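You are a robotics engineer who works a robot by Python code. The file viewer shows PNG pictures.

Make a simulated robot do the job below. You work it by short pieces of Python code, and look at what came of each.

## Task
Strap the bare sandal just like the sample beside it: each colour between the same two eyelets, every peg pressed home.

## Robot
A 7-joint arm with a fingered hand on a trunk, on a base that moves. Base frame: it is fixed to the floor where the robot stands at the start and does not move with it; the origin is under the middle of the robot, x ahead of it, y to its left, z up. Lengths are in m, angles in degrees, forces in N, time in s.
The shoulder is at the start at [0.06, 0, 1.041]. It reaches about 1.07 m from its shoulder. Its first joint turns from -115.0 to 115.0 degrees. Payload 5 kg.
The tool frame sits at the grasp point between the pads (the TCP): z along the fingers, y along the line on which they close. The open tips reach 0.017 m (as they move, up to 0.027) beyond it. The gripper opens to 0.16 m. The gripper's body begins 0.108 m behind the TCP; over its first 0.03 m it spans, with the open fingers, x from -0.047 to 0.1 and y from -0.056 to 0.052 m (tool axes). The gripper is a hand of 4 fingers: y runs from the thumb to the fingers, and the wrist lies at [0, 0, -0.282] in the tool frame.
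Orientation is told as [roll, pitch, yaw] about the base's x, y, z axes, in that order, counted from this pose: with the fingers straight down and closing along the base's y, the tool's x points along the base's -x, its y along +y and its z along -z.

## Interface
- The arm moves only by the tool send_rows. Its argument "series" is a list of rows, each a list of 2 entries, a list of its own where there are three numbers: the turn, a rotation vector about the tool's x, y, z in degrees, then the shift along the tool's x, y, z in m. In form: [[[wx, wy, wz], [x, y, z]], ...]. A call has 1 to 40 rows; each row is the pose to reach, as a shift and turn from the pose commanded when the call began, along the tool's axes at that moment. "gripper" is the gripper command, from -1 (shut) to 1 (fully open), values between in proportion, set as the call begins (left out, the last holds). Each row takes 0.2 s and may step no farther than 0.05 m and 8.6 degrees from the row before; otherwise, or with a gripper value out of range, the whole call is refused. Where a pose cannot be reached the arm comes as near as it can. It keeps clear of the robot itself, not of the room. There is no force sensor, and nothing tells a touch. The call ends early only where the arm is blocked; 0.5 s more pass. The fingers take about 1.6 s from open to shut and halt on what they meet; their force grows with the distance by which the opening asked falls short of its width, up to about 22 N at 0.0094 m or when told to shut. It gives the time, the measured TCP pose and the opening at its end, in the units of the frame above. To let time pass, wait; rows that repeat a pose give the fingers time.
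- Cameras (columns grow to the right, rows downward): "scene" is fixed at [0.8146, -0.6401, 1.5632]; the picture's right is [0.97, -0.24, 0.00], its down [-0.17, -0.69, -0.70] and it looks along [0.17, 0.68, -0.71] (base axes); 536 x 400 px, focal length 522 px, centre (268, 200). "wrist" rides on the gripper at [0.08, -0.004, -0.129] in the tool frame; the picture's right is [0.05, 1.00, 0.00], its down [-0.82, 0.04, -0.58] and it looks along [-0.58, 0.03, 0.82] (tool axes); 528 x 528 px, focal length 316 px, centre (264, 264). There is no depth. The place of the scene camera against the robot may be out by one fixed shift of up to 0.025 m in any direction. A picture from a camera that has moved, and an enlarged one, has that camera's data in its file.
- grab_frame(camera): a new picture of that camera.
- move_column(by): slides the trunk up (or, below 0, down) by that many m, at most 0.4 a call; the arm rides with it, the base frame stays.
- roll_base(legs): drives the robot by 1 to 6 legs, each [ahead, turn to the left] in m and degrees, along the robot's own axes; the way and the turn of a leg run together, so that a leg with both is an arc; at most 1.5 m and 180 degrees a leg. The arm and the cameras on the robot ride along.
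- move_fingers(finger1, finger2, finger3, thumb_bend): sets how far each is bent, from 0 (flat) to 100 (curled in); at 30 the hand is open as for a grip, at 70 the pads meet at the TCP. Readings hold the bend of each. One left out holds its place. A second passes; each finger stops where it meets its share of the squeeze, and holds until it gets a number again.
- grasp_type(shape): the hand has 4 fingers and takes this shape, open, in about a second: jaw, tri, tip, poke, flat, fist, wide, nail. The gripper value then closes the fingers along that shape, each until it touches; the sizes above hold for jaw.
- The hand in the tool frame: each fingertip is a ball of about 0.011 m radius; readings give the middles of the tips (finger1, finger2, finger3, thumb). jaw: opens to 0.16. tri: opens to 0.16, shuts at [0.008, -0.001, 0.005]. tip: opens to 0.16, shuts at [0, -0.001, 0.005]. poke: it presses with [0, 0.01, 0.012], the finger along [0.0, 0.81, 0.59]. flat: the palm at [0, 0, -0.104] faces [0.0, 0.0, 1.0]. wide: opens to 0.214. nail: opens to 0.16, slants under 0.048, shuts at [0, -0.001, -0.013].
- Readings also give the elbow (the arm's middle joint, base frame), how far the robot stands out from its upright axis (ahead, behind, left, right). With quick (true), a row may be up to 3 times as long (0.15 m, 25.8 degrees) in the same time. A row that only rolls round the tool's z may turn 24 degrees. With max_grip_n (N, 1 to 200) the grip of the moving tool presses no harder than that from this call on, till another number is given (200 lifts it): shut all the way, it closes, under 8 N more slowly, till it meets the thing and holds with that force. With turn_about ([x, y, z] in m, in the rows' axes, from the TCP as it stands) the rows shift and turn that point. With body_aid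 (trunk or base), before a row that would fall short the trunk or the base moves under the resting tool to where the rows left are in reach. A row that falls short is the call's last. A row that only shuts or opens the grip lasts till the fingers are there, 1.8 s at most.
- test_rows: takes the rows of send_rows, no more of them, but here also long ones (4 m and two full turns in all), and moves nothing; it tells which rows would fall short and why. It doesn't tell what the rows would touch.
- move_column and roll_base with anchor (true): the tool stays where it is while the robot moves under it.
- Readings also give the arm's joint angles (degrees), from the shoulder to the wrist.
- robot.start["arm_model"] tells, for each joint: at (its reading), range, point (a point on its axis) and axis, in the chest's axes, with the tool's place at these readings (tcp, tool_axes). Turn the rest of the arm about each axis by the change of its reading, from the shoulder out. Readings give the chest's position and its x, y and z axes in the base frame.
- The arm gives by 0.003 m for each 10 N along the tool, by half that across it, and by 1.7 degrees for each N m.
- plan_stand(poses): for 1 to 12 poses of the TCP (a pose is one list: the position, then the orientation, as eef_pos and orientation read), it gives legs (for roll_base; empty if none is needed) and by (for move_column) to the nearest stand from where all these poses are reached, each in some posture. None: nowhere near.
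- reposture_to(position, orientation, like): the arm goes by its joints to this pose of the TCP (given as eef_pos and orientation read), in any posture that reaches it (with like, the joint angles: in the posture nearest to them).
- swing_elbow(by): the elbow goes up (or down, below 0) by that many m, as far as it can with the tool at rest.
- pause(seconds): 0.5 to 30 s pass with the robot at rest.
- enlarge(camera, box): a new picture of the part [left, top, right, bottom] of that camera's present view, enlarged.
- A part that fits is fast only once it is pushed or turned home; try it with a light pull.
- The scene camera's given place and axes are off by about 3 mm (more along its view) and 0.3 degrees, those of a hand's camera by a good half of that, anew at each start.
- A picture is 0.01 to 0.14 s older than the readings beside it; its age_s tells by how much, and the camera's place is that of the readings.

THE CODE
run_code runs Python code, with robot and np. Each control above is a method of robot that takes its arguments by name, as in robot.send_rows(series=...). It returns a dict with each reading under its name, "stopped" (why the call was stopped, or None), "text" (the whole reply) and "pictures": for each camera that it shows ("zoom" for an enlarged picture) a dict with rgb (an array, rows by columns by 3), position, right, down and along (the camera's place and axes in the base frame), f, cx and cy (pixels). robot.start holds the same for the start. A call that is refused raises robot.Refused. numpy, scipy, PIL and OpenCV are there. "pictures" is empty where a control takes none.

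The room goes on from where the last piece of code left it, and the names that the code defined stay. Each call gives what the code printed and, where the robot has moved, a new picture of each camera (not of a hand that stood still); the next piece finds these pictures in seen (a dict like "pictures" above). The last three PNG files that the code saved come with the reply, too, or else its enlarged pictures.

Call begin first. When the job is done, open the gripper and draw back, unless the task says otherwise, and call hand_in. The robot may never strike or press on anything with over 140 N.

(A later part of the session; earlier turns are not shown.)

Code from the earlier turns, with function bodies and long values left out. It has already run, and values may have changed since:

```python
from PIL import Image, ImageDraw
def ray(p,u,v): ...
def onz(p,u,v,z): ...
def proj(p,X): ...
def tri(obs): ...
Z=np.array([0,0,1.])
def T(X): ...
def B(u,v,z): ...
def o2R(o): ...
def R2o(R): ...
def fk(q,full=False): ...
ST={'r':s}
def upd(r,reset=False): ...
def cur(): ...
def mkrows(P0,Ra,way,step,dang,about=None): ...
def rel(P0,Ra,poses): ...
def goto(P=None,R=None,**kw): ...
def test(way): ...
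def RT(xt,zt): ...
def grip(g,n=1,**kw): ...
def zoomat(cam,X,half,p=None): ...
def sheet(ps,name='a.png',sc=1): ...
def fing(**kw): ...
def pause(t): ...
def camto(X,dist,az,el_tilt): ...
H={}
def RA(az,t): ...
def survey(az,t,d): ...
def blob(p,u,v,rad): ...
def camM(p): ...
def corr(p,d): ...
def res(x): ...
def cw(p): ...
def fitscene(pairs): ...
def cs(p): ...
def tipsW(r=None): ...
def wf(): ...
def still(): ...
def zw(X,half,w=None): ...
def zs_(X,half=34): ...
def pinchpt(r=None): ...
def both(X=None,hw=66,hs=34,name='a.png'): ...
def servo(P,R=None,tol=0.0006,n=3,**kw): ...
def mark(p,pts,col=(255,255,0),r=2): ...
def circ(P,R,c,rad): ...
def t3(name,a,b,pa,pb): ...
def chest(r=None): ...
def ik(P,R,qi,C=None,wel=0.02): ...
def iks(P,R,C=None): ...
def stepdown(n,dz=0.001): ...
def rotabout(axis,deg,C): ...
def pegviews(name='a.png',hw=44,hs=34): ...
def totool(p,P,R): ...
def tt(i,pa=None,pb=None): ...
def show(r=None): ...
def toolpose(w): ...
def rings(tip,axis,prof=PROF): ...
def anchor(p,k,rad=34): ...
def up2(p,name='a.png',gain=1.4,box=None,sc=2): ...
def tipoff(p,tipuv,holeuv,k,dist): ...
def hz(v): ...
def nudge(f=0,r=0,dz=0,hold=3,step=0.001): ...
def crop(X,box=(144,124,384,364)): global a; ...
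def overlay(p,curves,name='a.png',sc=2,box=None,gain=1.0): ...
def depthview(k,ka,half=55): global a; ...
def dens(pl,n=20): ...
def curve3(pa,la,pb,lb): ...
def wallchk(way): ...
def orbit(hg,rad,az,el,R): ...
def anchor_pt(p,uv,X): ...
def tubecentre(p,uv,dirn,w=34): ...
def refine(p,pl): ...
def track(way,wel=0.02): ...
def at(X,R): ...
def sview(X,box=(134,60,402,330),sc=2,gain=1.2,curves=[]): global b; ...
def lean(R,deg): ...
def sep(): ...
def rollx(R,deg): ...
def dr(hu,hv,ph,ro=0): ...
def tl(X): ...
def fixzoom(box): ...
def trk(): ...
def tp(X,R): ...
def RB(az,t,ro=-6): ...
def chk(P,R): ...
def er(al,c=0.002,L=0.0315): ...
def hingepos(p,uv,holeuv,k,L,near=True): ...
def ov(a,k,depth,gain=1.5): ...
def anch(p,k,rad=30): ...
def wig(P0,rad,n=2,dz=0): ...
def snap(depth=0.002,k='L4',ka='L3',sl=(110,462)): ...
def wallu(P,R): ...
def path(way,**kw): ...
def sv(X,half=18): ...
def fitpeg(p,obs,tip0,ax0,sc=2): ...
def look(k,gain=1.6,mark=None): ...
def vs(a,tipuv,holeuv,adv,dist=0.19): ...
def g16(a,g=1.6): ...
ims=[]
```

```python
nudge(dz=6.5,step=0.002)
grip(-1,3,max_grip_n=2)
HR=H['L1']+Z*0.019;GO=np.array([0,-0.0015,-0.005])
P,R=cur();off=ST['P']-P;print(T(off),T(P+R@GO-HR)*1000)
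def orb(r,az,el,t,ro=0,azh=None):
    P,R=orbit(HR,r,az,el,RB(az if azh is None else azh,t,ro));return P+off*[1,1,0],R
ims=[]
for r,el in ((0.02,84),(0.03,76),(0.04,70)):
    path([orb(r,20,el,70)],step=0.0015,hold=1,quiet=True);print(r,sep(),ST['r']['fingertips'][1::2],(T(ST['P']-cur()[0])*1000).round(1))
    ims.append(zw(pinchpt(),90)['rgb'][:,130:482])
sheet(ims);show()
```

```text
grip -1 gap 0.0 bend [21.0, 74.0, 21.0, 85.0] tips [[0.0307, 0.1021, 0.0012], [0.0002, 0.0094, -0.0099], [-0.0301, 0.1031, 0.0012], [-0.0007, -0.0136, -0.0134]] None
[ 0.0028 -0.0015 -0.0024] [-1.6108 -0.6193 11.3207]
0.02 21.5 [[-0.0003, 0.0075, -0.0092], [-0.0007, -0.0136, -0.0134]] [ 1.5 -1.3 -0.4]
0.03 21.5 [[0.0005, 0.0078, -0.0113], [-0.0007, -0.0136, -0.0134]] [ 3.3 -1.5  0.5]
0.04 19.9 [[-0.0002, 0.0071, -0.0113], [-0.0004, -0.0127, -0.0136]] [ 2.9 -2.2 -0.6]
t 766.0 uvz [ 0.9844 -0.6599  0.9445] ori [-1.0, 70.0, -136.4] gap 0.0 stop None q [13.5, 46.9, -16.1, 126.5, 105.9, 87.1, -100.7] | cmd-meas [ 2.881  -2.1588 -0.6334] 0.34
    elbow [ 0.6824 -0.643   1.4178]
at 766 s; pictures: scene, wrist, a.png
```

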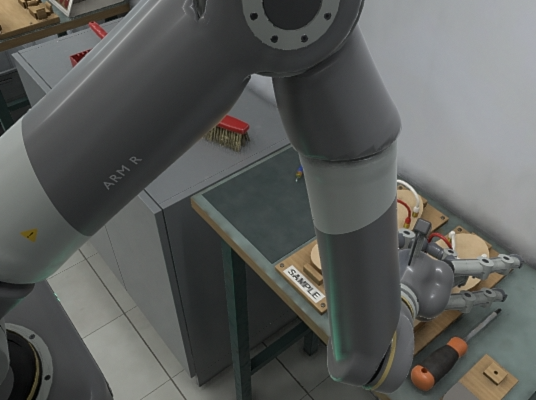

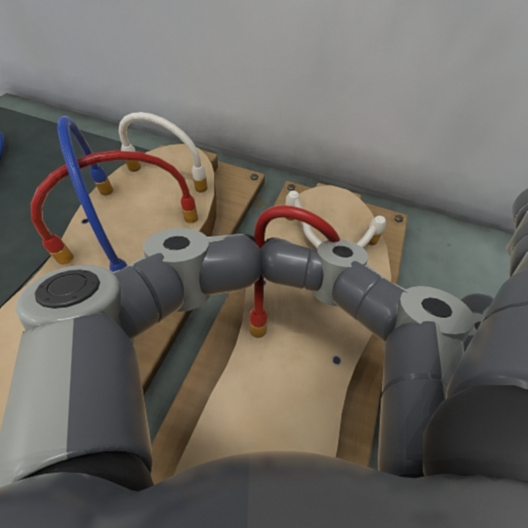

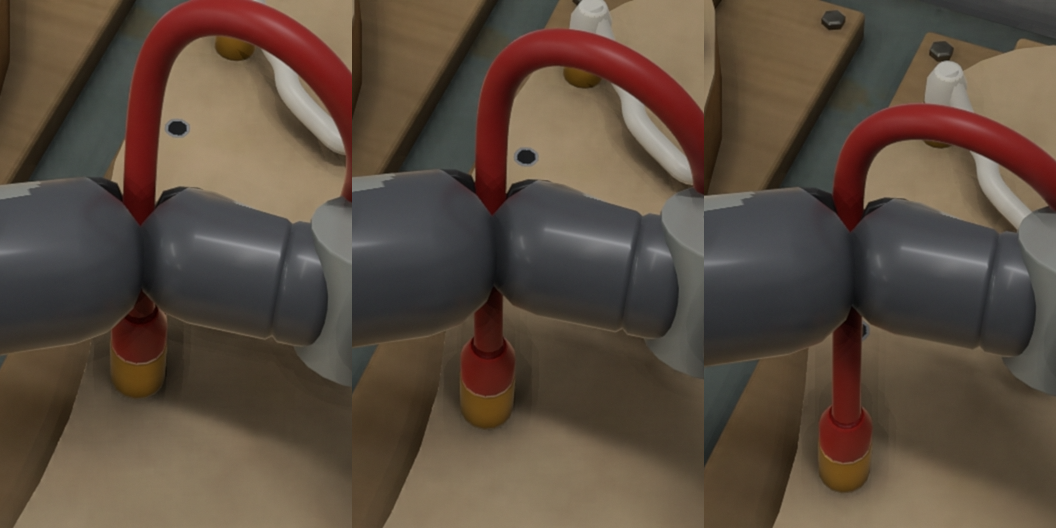

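```python
ims=[]
for r,el,az in ((0.055,64,18),(0.07,58,15),(0.085,52,12)):
    path([orb(r,az,el,el)],step=0.0015,hold=1,quiet=True);print(r,sep(),ST['r']['fingertips'][1::2],(T(ST['P']-cur()[0])*1000).round(1))
    ims.append(zw(pinchpt(),90)['rgb'][:,130:482])
sheet(ims);show()
```

```text
0.055 17.9 [[0.0003, 0.0064, -0.0117], [0.0001, -0.0115, -0.0129]] [ 2.3 -2.   1.2]
0.07 17.9 [[0.0003, 0.0064, -0.0117], [0.0001, -0.0115, -0.0129]] [ 2.6 -3.1 -0.2]
0.085 17.9 [[0.0003, 0.0064, -0.0117], [0.0001, -0.0115, -0.0129]] [ 1.6 -1.2 -0.9]
t 774.4 uvz [ 1.0232 -0.6555  0.9728] ori [-0.4, 51.7, -144.0] gap 0.0 stop None q [0.5, 34.2, -20.5, 122.3, 116.0, 46.1, -66.8] | cmd-meas [ 1.6316 -1.2011 -0.9084] 0.43
    elbow [ 0.6361 -0.5777  1.4794]
at 774 s; pictures: scene, wrist, a.png
```

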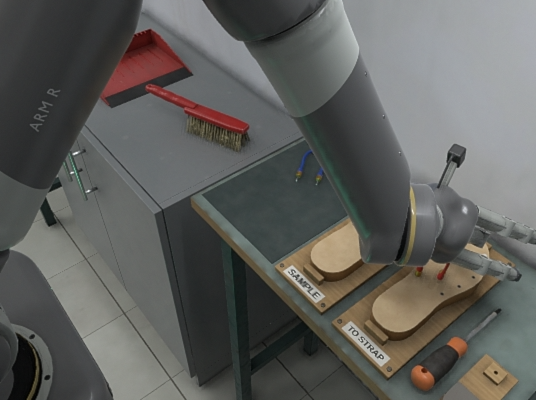

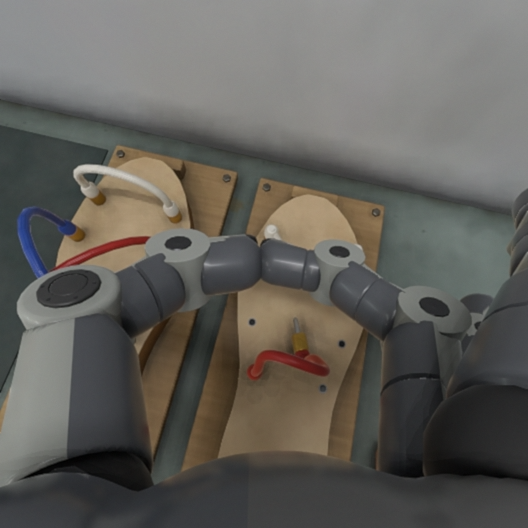

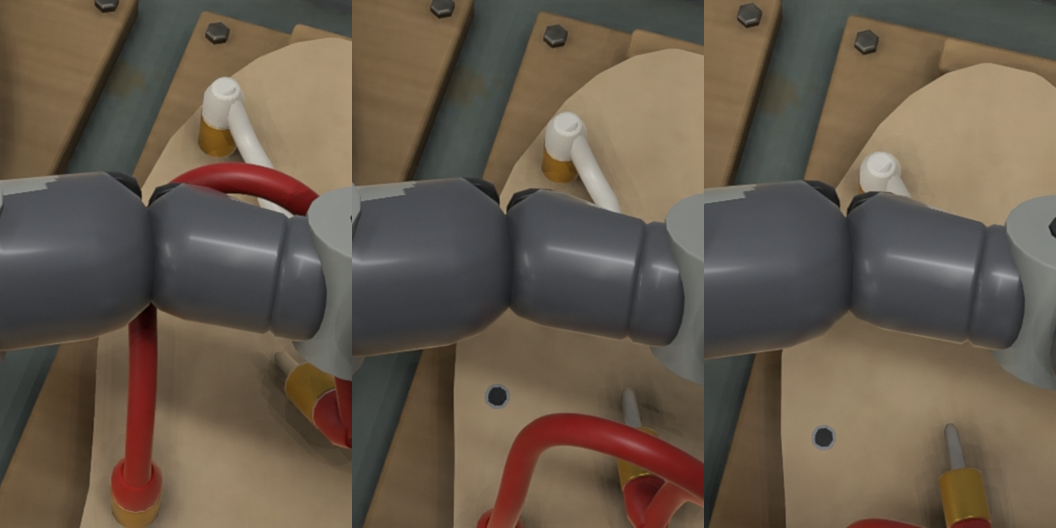

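```python
path([(B(1.02,-0.66,1.02),RB(12,45,0)),(B(0.97,-0.68,1.04),RB(12,15,0)),(B(0.93,-0.69,1.04),RB(12,0,0))],step=0.015,dang=5,hold=2)
a,b=both(B(0.98,-0.69,0.915),70,34,'a.png')
```

```text
t 777.5 uvz [ 0.9282 -0.6899  1.0418] ori [-0.2, 0.0, -143.8] gap 0.0 stop None q [-18.3, 32.8, -42.4, 97.1, 5.7, 70.6, 26.2] | cmd-meas [ 1.8358 -0.0768 -1.8   ] 0.36
    elbow [ 0.6147 -0.5137  1.4886]
at 778 s; pictures: scene, wrist, a.png
```

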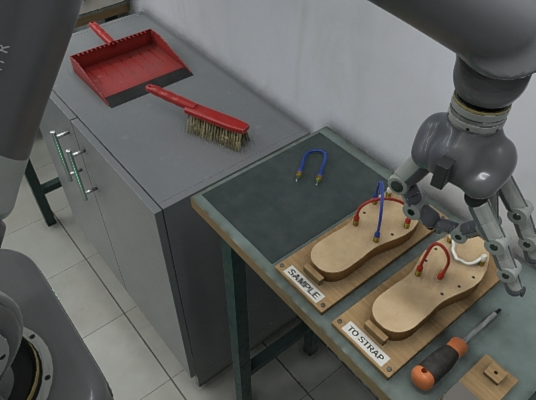

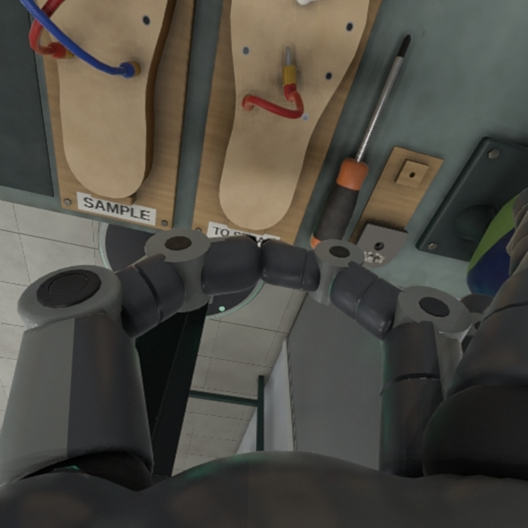

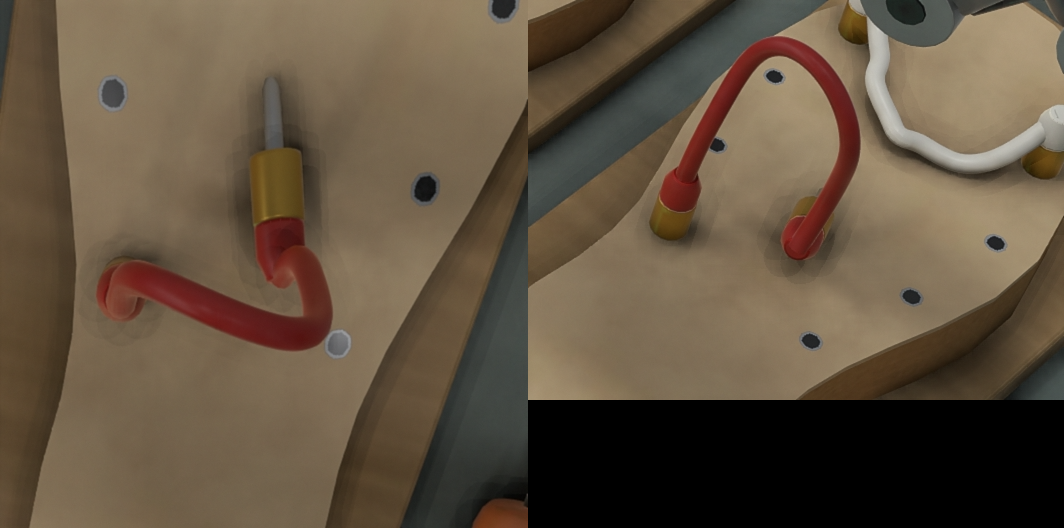

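```python
a=zw(B(0.985,-0.695,0.905),44);b=zs_(B(0.985,-0.695,0.91),22)
sheet([g16(a,1.5),g16(b,1.2)])
```

```text
at 778 s; pictures: a.png
```

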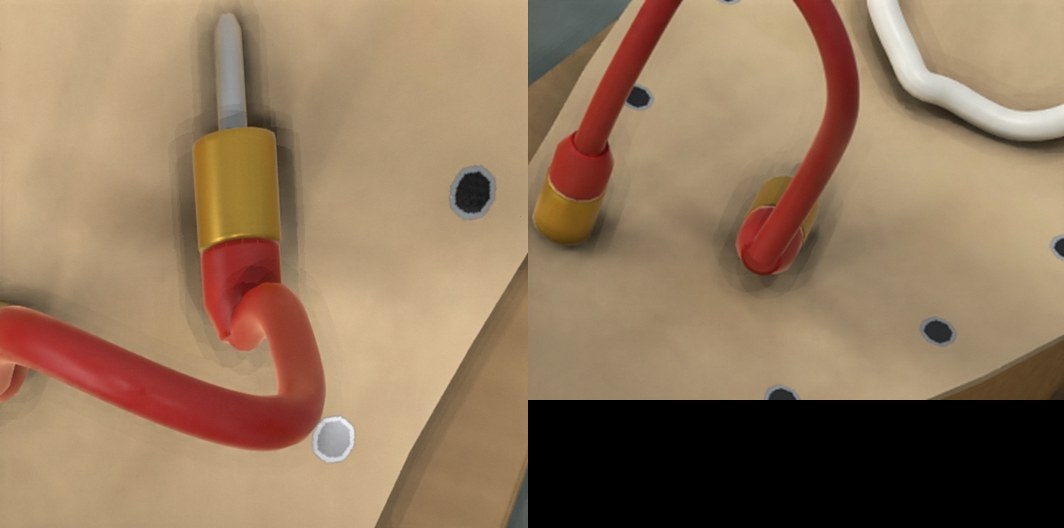

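```python
hg2=t3('hinge',a,b,(243,328),(764,256))
print('R2',T(onz(a,472,192,0.889)),T(H['R2']),T(onz(b,938-528,331,0.889)))
print('tip',T(onz(a,228,14,0.8935)))
la=[(243,328),(250,312),(265,301),(282,305),(293,335),(300,370),(300,400),(275,423),(220,415)]
for q in [(775,235),(790,208),(805,185),(822,155),(838,115),(841,80),(832,45),(815,10)]:
    best=min((tri([(a,*p),(b,q[0]-528,q[1])]) for p in dens(la)),key=lambda t:t[1][0]);print(q,T(best[0]),round(best[1][0]*1000,2))
```

```text
hinge [ 0.9779 -0.6956  0.9023] [0.6474 0.6474]
R2 [ 0.9985 -0.72    0.889 ] [ 0.9991 -0.7206  0.889 ] [ 0.9991 -0.7206  0.889 ]
tip [ 1.0085 -0.684   0.8935]
(775, 235) [ 0.9807 -0.6956  0.9056] 0.01
(790, 208) [ 0.9822 -0.6957  0.912 ] 0.01
(805, 185) [ 0.9829 -0.6963  0.9185] 0.0
(822, 155) [ 0.9819 -0.6976  0.9289] 0.0
(838, 115) [ 0.9798 -0.6983  0.9422] 0.15
(841, 80) [ 0.9779 -0.6975  0.9521] 0.0
(832, 45) [ 0.9765 -0.6946  0.9595] 0.01
(815, 10) [ 0.9766 -0.6899  0.9638] 0.01
at 778 s; pictures: none, as the robot has not moved
```

```python
ST['r']=robot.grasp_type(shape='tip');grip(-0.75,8,max_grip_n=8)
t=np.array(ST['r']['fingertips']);print(t[[1,3]])
GO=np.array([0,-0.001,0.005])
CP=B(0.982,-0.6957,0.9115);Rg=RB(-25,0,0);xh=hz(Rg[:,0])
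way=[at(CP+xh*0.027+Z*0.11,Rg),at(CP+xh*0.027+Z*0.008,Rg)]
print([wallu(*w_) for w_ in way]);chk(*way[1])
path(way,step=0.012,hold=2)
a,b=both(CP+xh*0.01,70,30,'a.png')
```

```text
grip -0.75 gap 0.0208 bend [2.0, 65.0, 3.0, 65.0] tips [[0.0304, 0.122, -0.0136], [-0.0004, 0.02, 0.0064], [-0.0294, 0.1223, -0.0126], [-0.0001, -0.0237, 0.0041]] None
[[-0.0004  0.02    0.0064]
 [-0.0001 -0.0237  0.0041]]
[np.float64(1.1051308359267278), np.float64(1.1051308359267278)]
pinch [ 1.006  -0.708   0.9245] f1 [ 0.982  -0.8314  0.9381] f3 [ 0.9277 -0.8064  0.9371] cam [ 1.0882 -0.7684  1.0325] [ 1.0882 -0.7684  1.0645] thumb [ 1.0432 -0.6283  0.9695] dR4 0.06
t 786.5 uvz [ 1.0034 -0.7044  0.9256] ori [-0.1, -0.3, 179.0] gap 0.0208 stop None q [-14.8, 54.7, -44.7, 83.1, 22.3, 70.3, 56.5] | cmd-meas [ 2.6269 -3.5784 -1.1   ] 0.59
    elbow [ 0.7149 -0.5016  1.3796]
at 787 s; pictures: scene, wrist, a.png
```

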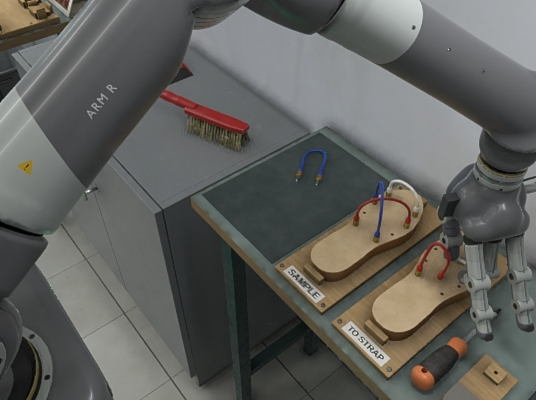

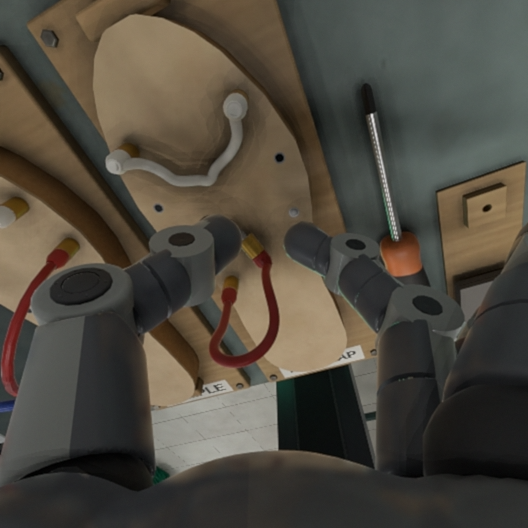

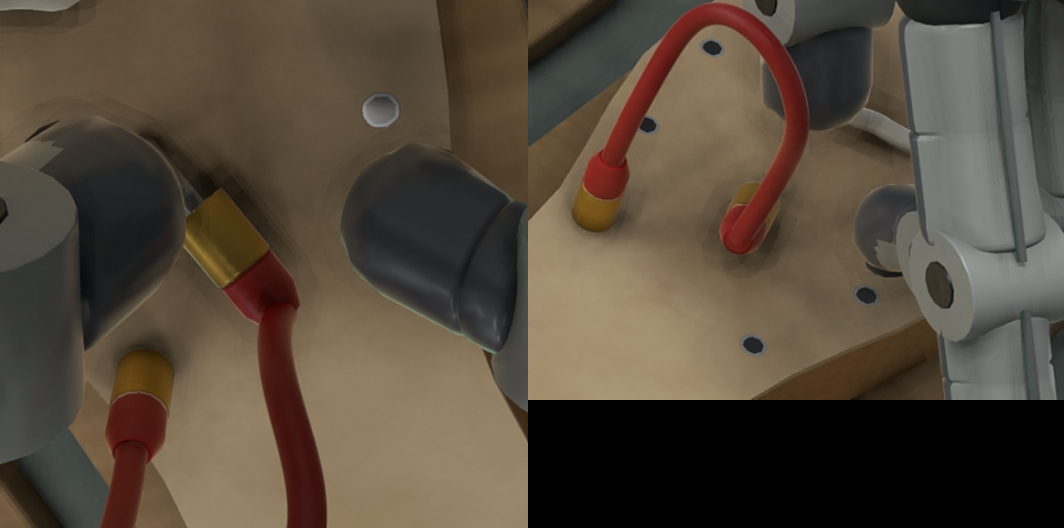

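```python
a=anch(a,'R2',34);bb=anch(b,'R2',24)
la=[(281,290),(278,310),(275,335),(278,375),(290,420),(303,470),(307,520)]
pts=[]
for q in [(741,237),(750,223),(759,210),(768,197),(783,170),(795,135)]:
    best=min((tri([(a,*p),(bb,q[0]-528,q[1])]) for p in dens(la)),key=lambda t:t[1][0]);print(q,T(best[0]),round(best[1][0]*1000,2));pts.append(best[0])
t3('hinge',a,bb,(278,295),(741,236));t3('L1 boot',a,bb,(132,447),(612,160))
print(T(pinchpt()),T(pinchpt()+a['position']-cw(wf())['position']))
```

```text
(741, 237) [ 0.9794 -0.6957  0.9022] 0.0
(750, 223) [ 0.9807 -0.6959  0.9069] 0.01
(759, 210) [ 0.9819 -0.6962  0.9112] 0.0
(768, 197) [ 0.983  -0.6966  0.9157] 0.02
(783, 170) [ 0.9834 -0.6974  0.9265] 0.02
(795, 135) [ 0.9787 -0.6989  0.9448] 0.03
hinge [ 0.9806 -0.6956  0.9008] [0.5584 0.5584]
L1 boot [ 0.9675 -0.665   0.9098] [0.0942 0.0942]
[ 1.004  -0.7026  0.9204] [ 1.0064 -0.7017  0.9204]
at 787 s; pictures: none, as the robot has not moved
```

```python
CP=B(0.9817,-0.6961,0.9105)
d=CP-(pinchpt()+0.7*(a['position']-cw(wf())['position']));print(T(d))
dh=d.copy();dh[2]=0
path([(ST['P']+dh*0.6+Z*d[2]*0.5,Rg),(ST['P']+d,Rg)],step=0.003,hold=3)
print(T(pinchpt()))
a,b=both(CP,60,26,'b.png')
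a=anch(a,'R2',34);P,R=cur();sh=a['position']-cw(wf())['position'];print(T(sh))
tw=tipsW()+sh
line=[tw[1]+(tw[3]-tw[1])*s for s in np.linspace(0,1,30)]
sheet([overlay(a,[line,pts],name=None,sc=1,gain=1.5),overlay(b,[line,pts],name=None,sc=1)]);print(T((tw[1]+tw[3])/2))
```

```text
[-0.024   0.0059 -0.0099]
t 789.2 uvz [ 0.9804 -0.7001  0.9162] ori [-0.1, -0.2, 179.0] gap 0.0208 stop None q [-16.4, 52.7, -44.6, 89.0, 24.2, 66.2, 56.0] | cmd-meas [ 1.7139 -2.0711 -1.5546] 0.55
    elbow [ 0.7049 -0.4948  1.3938]
[ 0.9809 -0.6983  0.911 ]
Traceback (most recent call last):
  File "code175", line 7, in <module>
    a=anch(a,'R2',34);P,R=cur();sh=a['position']-cw(wf())['position'];print(T(sh))
  File "code140", line 4, in anch
    c=blob(p,*proj(p,H[k]),rad);X=onz(p,*c,H[k][2]);q=dict(p);q['position']=p['position']+H[k]-X;return q
                                  ~~~^^^^^^^^^^^^^^
TypeError: Value after * must be an iterable, not NoneType
at 789 s; pictures: scene, wrist, b.png
```

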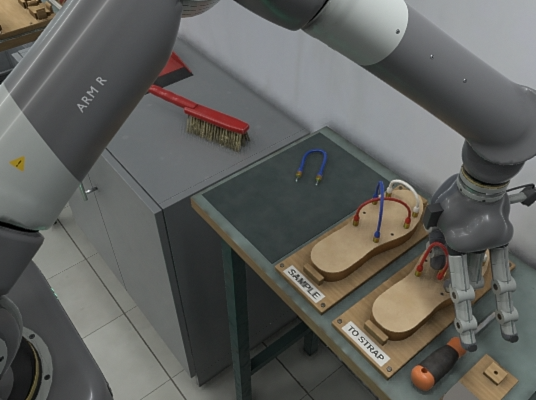

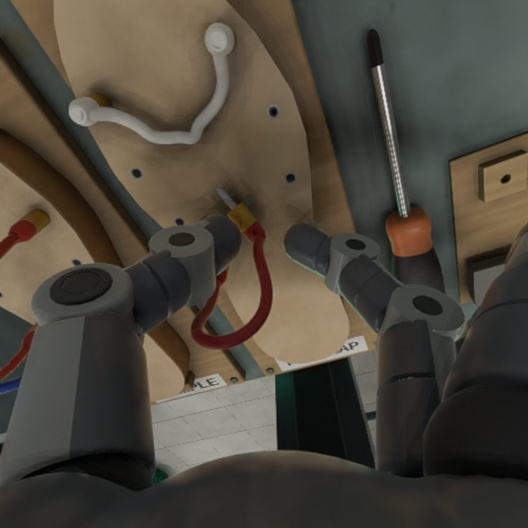

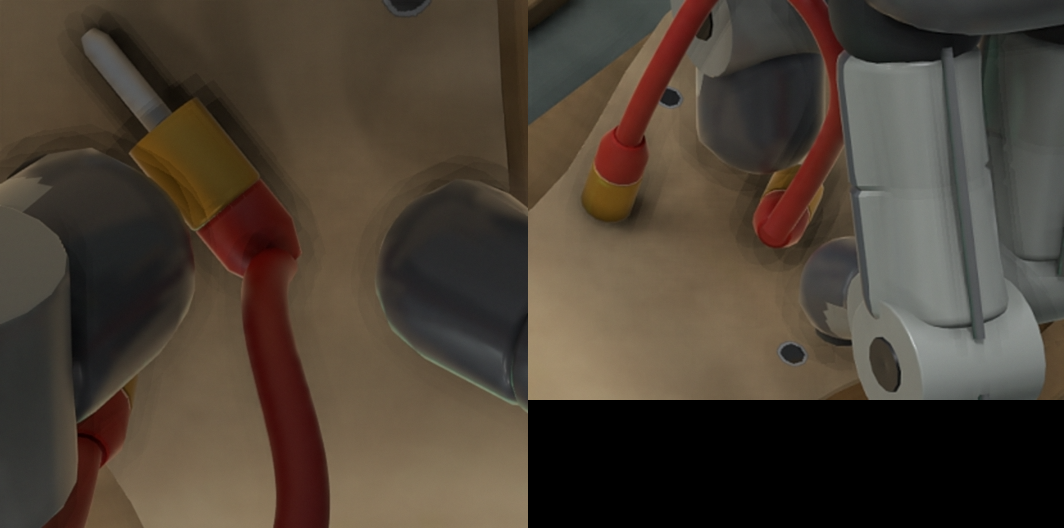

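```python
def pinchview(k='R2',pts=[],hw=70,hs=26,kk='R1'):
    w=wf();X=pinchpt();a=zw(X+ST['R']@[0.008,0,0],hw,w);a0=a['position'].copy();a=anch(a,k,30);sh=a['position']-a0
    b=zs_(X,hs)
    try: b=anch(b,kk,24)
    except Exception: print('no scene anchor')
    tw=tipsW()+sh;print('shift',T(sh)*1000,'pinch',T((tw[1]+tw[3])/2))
    line=[tw[1]+(tw[3]-tw[1])*s for s in np.linspace(0,1,30)]
    cir=lambda p,C:[C+0.011*(p['right']*np.cos(t)+p['down']*np.sin(t)) for t in np.linspace(0,6.28,40)]
    sheet([overlay(a,[line,pts,cir(a,tw[1]),cir(a,tw[3])],name=None,sc=1,gain=1.5),overlay(b,[line,pts,cir(b,tw[1]),cir(b,tw[3])],name=None,sc=1)]);return a,b
a,b=pinchview('R2',pts)
```

```text
shift [ 1.7965 -0.6491  0.    ] pinch [ 0.9827 -0.6989  0.911 ]
at 789 s; pictures: a.png
```

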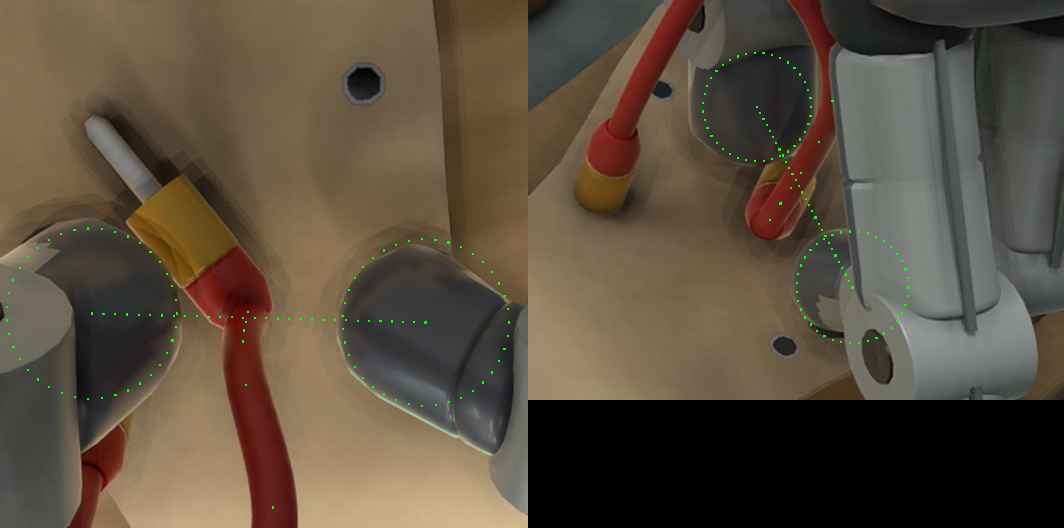

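```python
goto(ST['P']+B(-0.0009,0.0024,-0.0003),hold=3,quiet=True)
grip(-1,8,max_grip_n=8);print(sep())
a,b=pinchview('R2',pts)
```

```text
grip -1 gap 0.0 bend [16.0, 70.0, 18.0, 70.0] tips [[0.0301, 0.1075, -0.0015], [-0.0001, 0.0102, 0.008], [-0.0298, 0.1041, -0.0011], [-0.0009, -0.0151, 0.0051]] None
25.5
shift [3.2428 0.248  0.    ] pinch [ 0.9835 -0.6952  0.9088]
at 793 s; pictures: scene, wrist, a.png
```

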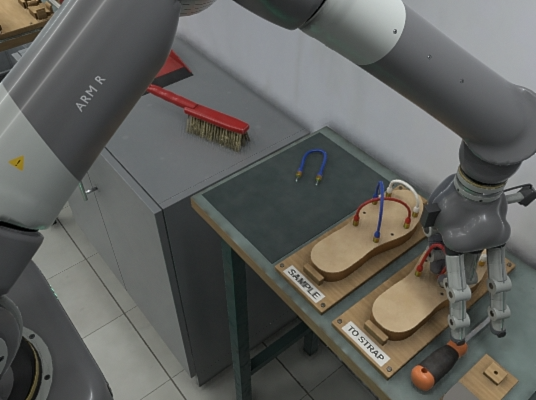

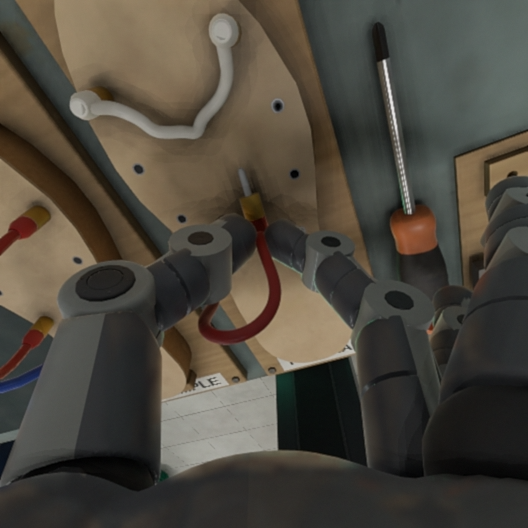

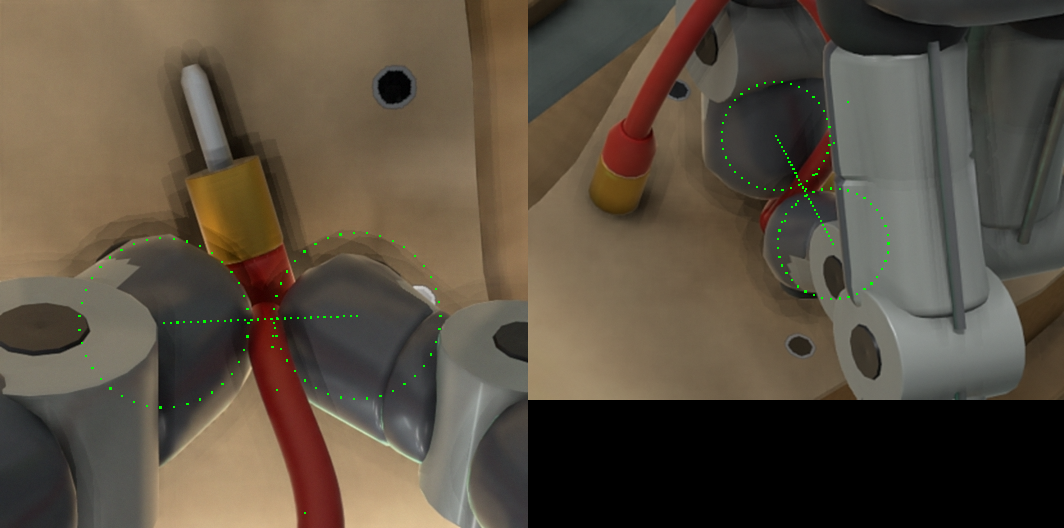

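```python
grip(-1,1,max_grip_n=14)
goto(ST['P']+Z*0.012+xh*0.003,step=0.002,hold=1,quiet=True);a1=zw(pinchpt()+xh*0.01-Z*0.012,55);print(sep())
goto(ST['P']+Z*0.02+xh*0.012,step=0.002,hold=3);a=zw(pinchpt()+xh*0.005-Z*0.015,55);print(sep())
sheet([g16(a1,1.4),g16(a,1.4)])
```

```text
grip -1 gap 0.0 bend [18.0, 70.0, 18.0, 70.0] tips [[0.0302, 0.1054, -0.0008], [-0.0001, 0.0102, 0.008], [-0.03, 0.1042, -0.0001], [-0.0009, -0.0151, 0.0051]] None
25.5
t 798.4 uvz [ 0.9928 -0.7048  0.9456] ori [-0.1, -0.2, 179.0] gap 0.0 stop None q [-15.9, 51.7, -45.5, 85.5, 20.7, 70.9, 56.3] | cmd-meas [ 1.9329 -1.314   0.7454] 0.55
    elbow [ 0.7054 -0.5002  1.398 ]
25.5
at 798 s; pictures: scene, wrist, a.png
```

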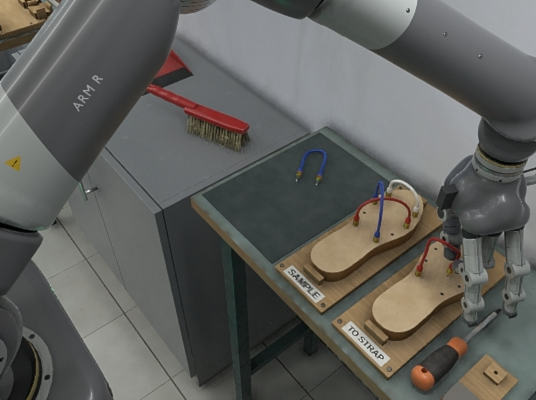

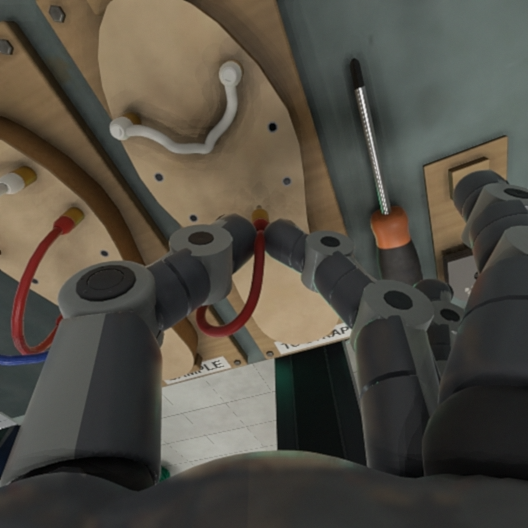

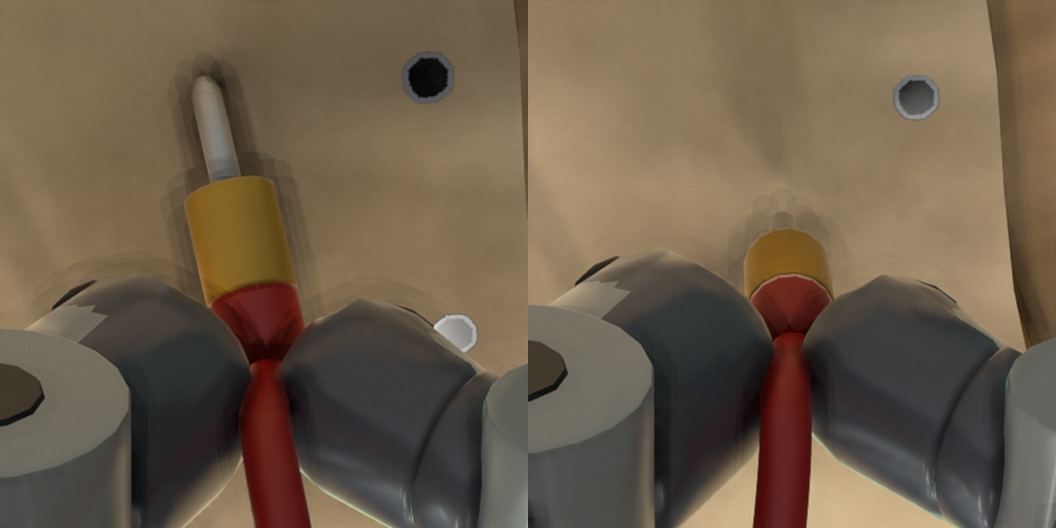

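```python
GO=np.array([-0.0005,-0.0025,0.0065])
Rg=RB(-32,-10,0)
way=[at(H['R3']+Z*0.052,Rg)];print(wallu(*way[0]));chk(*way[0])
path(way,step=0.004,dang=2,hold=4);print(sep())
a,b=both(H['R3']+Z*0.015,44,26,'a.png')
```

```text
1.1474057041838863
pinch [ 1.0312 -0.7268  0.9473] f1 [ 1.0048 -0.8234  0.9385] f3 [ 0.9553 -0.7914  0.9482] cam [ 1.12   -0.8059  1.0363] [ 1.1247 -0.8088  1.0678] thumb [ 1.0845 -0.6563  0.9916] dR4 0.052
t 801.5 uvz [ 1.0295 -0.7238  0.9479] ori [-0.2, -10.0, 172.4] gap 0.0 stop None q [-5.0, 62.6, -43.3, 61.1, 11.0, 95.8, 58.3] | cmd-meas [ 1.6639 -2.9799 -0.6205] 0.24
    elbow [ 0.7432 -0.5575  1.3292]
25.5
at 802 s; pictures: scene, wrist, a.png
```

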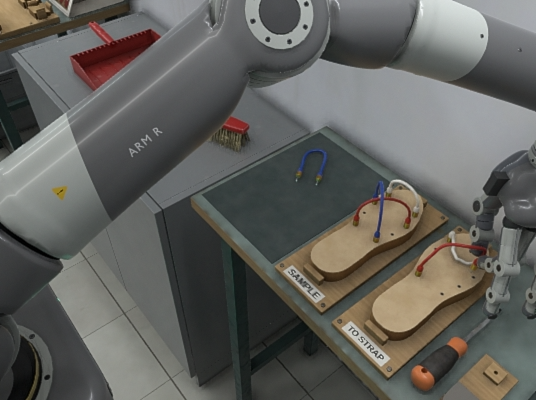

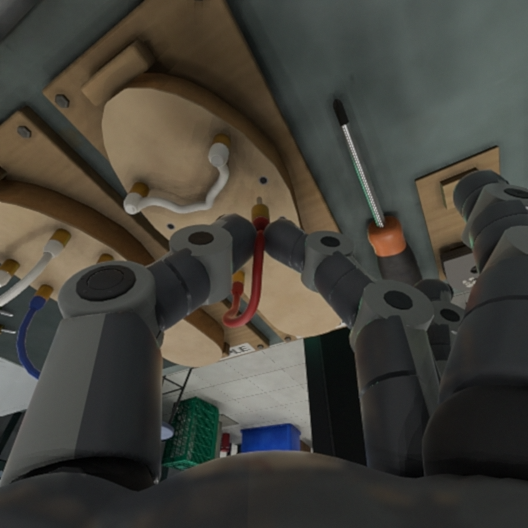

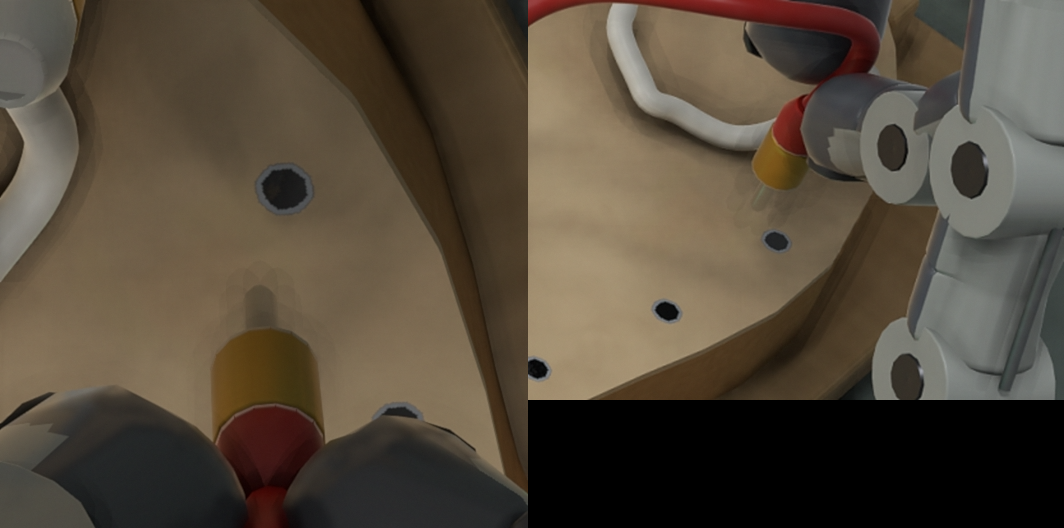

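```python
Xt=t3('tip',a,b,(260,292),(758,206));Xh=t3('hole',a,b,(285,188),(776,241));Xb=t3('boot',a,b,(267,503),(803,105))
e=Xh-Xt;print(T(e)*1000,T(Xb-Xt)*1000,T(pinchpt()-Xb)*1000)
Pn=ST['P']+e+Z*0.003;print(wallu(Pn,ST['R']))
goto(Pn,step=0.002,hold=4)
a,b=both(H['R3']+Z*0.012,44,20,'a.png')
```

```text
tip [ 1.0261 -0.7198  0.9001] [0.5473 0.5473]
hole [ 1.03   -0.7247  0.8901] [0.5188 0.5188]
boot [ 1.0257 -0.7203  0.9333] [1.2504 1.2504]
[ 3.8509 -4.904  -9.9849] [-0.3784 -0.5437 33.1883] [ 3.7342 -0.5268  8.2364]
1.1512566026050168
t 803.5 uvz [ 1.0333 -0.7277  0.941 ] ori [-0.2, -10.0, 172.4] gap 0.0 stop None q [-4.0, 64.0, -42.9, 59.2, 11.2, 96.1, 58.4] | cmd-meas [ 1.7034 -3.9491 -0.7054] 0.24
    elbow [ 0.7469 -0.5605  1.3235]
at 804 s; pictures: scene, wrist, a.png
```

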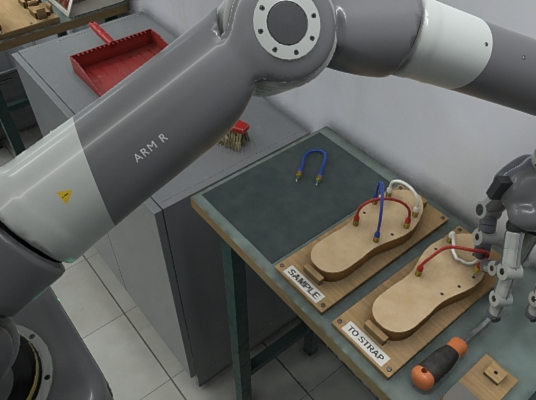

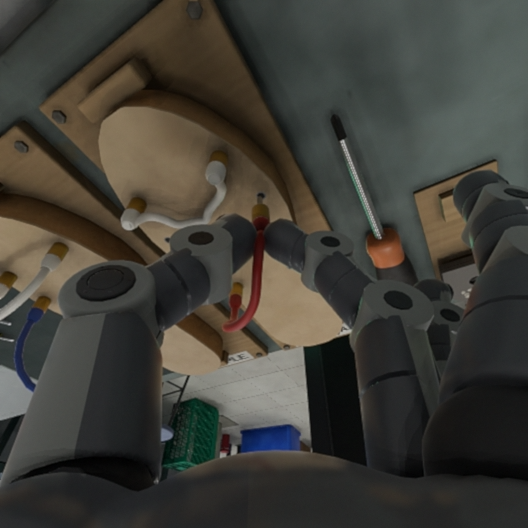

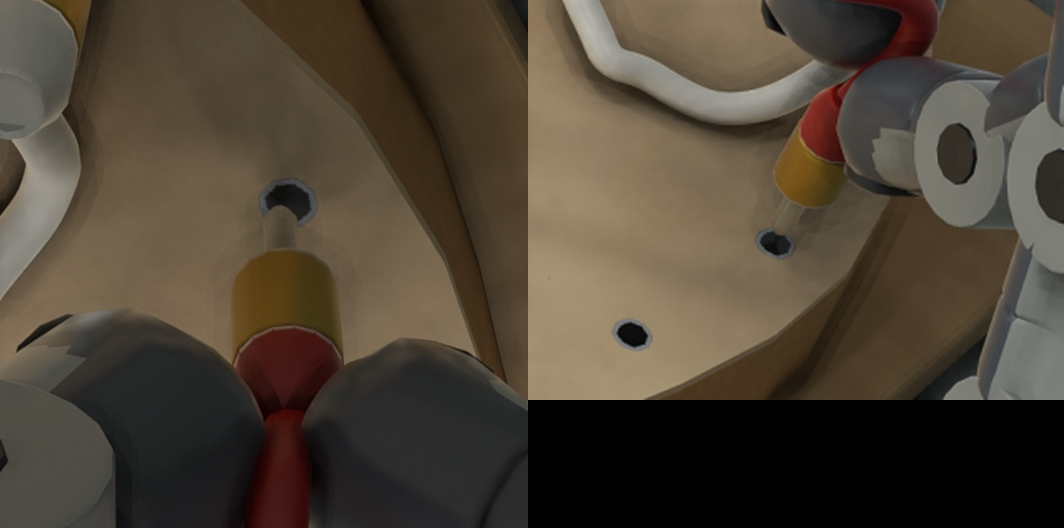

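```python
Xt=t3('tip',a,b,(280,212),(779,231));Xh=t3('hole',a,b,(288,202),(774,243));e=Xh-Xt;print(T(e)*1000)
grip(-1,1,max_grip_n=22)
goto(ST['P']+e+Z*0.0005,step=0.001,hold=3,quiet=True)
ims=[];ims2=[];bx=[214,160,314,260]
def snap2(depth,k,ka,ks,sl=(88,440)):
    a=fixzoom(bx)
    b=zs_(H[k]+Z*0.016,20)
    try: b=anch(b,ks,26)
    except Exception: print('no anchor')
    ims.append(g16(a,1.4)[100:500,sl[0]:sl[1]]);ims2.append(ov(b,k,depth,1.2)[:,92:444]);print('z',ST['r']['eef_pos'][2],'lag',round((ST['r']['eef_pos'][2]-ST['P'][2])*1000,1),sep())
def two(): Image.fromarray(np.vstack([np.hstack(ims),np.hstack(ims2)])).save('a.png')
snap2(0,'R3','R2','R2')
for d in (0.002,0.004):
    nudge(dz=-2);snap2(d,'R3','R2','R2')
two()
```

```text
tip [ 1.0306 -0.7243  0.8924] [0.5903 0.5903]
hole [ 1.0299 -0.7247  0.8901] [0.6857 0.6857]
[-0.6701 -0.3961 -2.3034]
grip -1 gap 0.0 bend [27.0, 70.0, 26.0, 70.0] tips [[0.0299, 0.0959, 0.0036], [0.0007, 0.0089, 0.0079], [-0.0298, 0.095, 0.0043], [-0.0009, -0.0151, 0.0051]] None
z 0.9385 lag 0.0 24.2
z 0.9356 lag -0.9 24.2
z 0.9349 lag 0.4 24.2
at 807 s; pictures: scene, wrist, a.png
```

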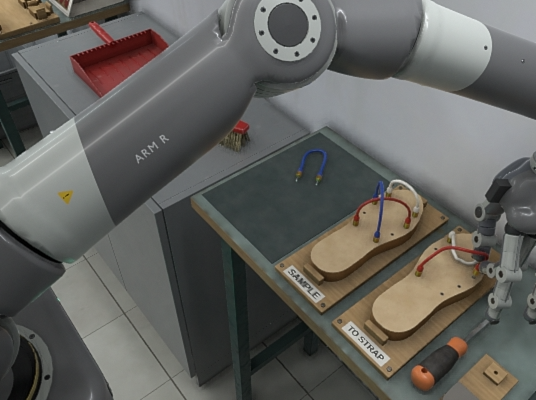

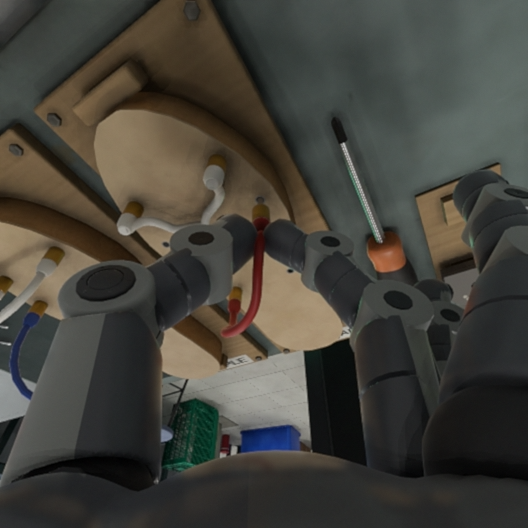

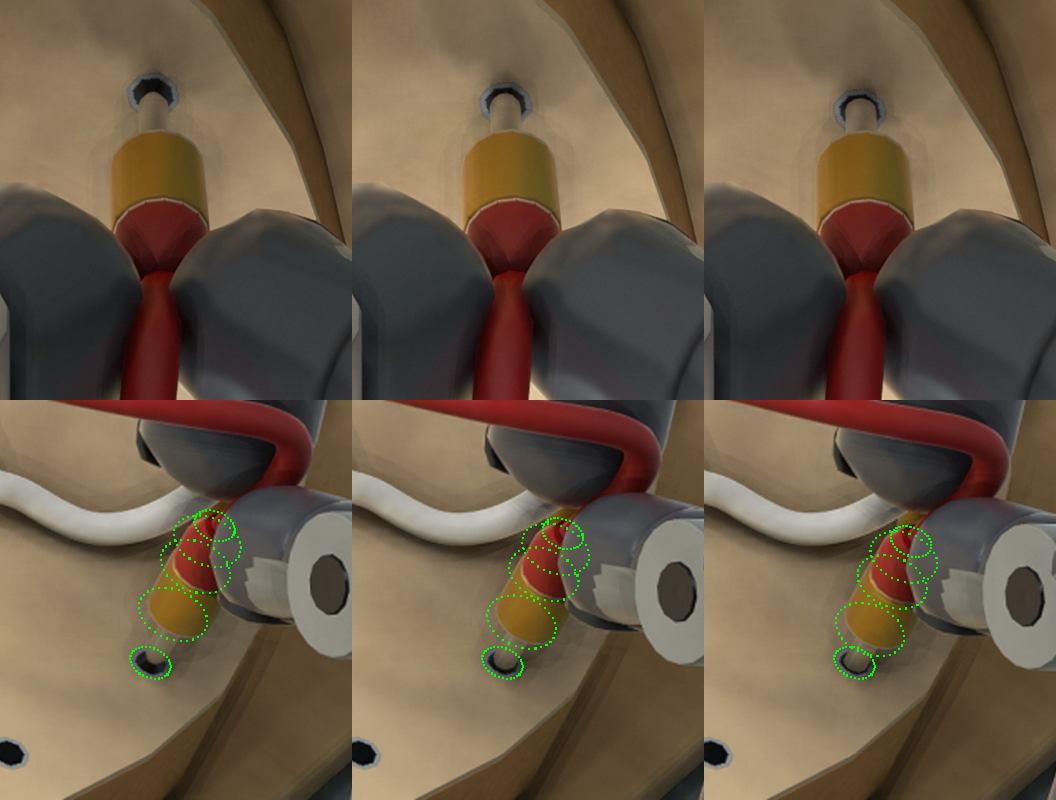

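```python
ims=[];ims2=[]
C=pinchpt()+(ST['P']-cur()[0])-Z*0.0115-hz(ST['R'][:,0])*0.004
Pn,Rn=rotabout(ST['R'][:,1],18,C);print(T(Rn[:,2]),T(RB(-32,8,0)[:,2]))
if abs(T(Rn[:,2])[0]-T(RB(-32,8,0)[:,2])[0])>0.05: Pn,Rn=rotabout(ST['R'][:,1],-18,C);print(T(Rn[:,2]))
path([(Pn,Rn)],dang=1.5,hold=3,about=ST['R'].T@(C-ST['P']))
snap2(0.003,'R3','R2','R2')
for d in (0.0045,0.006):
    nudge(dz=-1.5);snap2(d,'R3','R2','R2')
two()
```

```text
[ 0.118  -0.0738 -0.9903] [ 0.118  -0.0738 -0.9903]
t 810.5 uvz [ 1.0267 -0.7274  0.9358] ori [0.0, 7.9, 172.3] gap 0.0 stop None q [-16.5, 53.8, -47.0, 85.2, 27.9, 61.3, 64.0] | cmd-meas [ 2.7698 -1.6702 -0.5705] 0.22
    elbow [ 0.7081 -0.4948  1.3865]
z 0.9358 lag 0.6 24.2
z 0.9346 lag 0.9 25.3
z 0.9332 lag 1.0 25.3
at 813 s; pictures: scene, wrist, a.png
```

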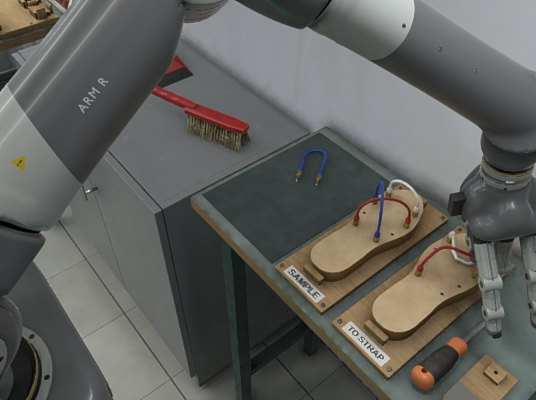

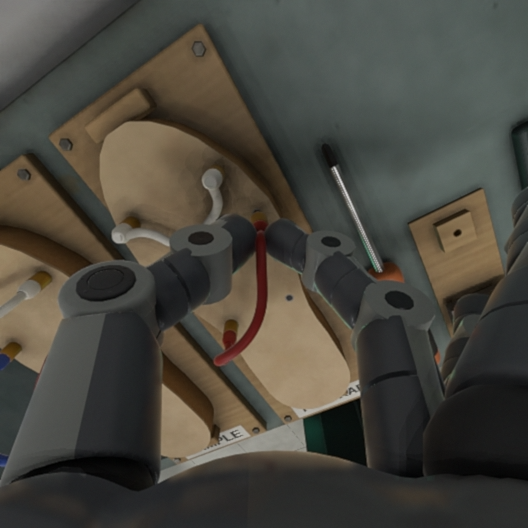

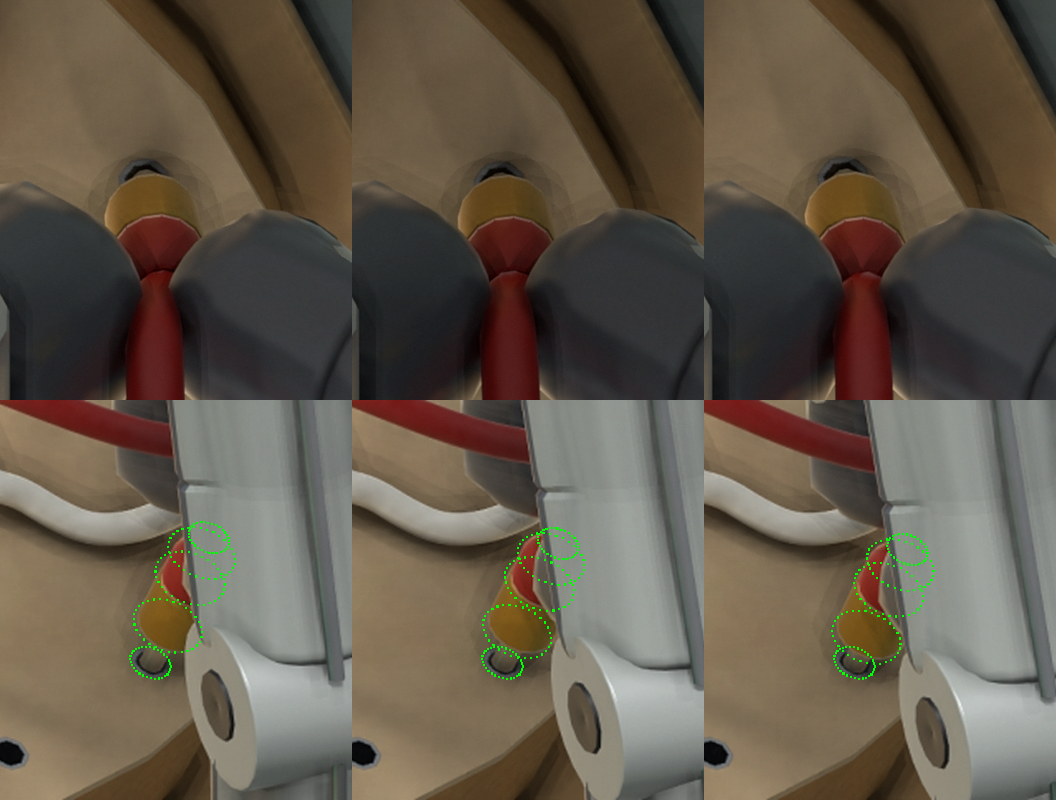

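```python
ims=[];ims2=[]
nudge(r=-1.2,f=0.3)
for d in (0.007,0.009,0.011):
    nudge(dz=-1.5);nudge(dz=-1.5);snap2(d,'R3','R2','R2')
two()
```

```text
z 0.9319 lag 2.7 25.4
z 0.9287 lag 2.5 25.4
z 0.9283 lag 5.1 25.4
at 822 s; pictures: scene, wrist, a.png
```

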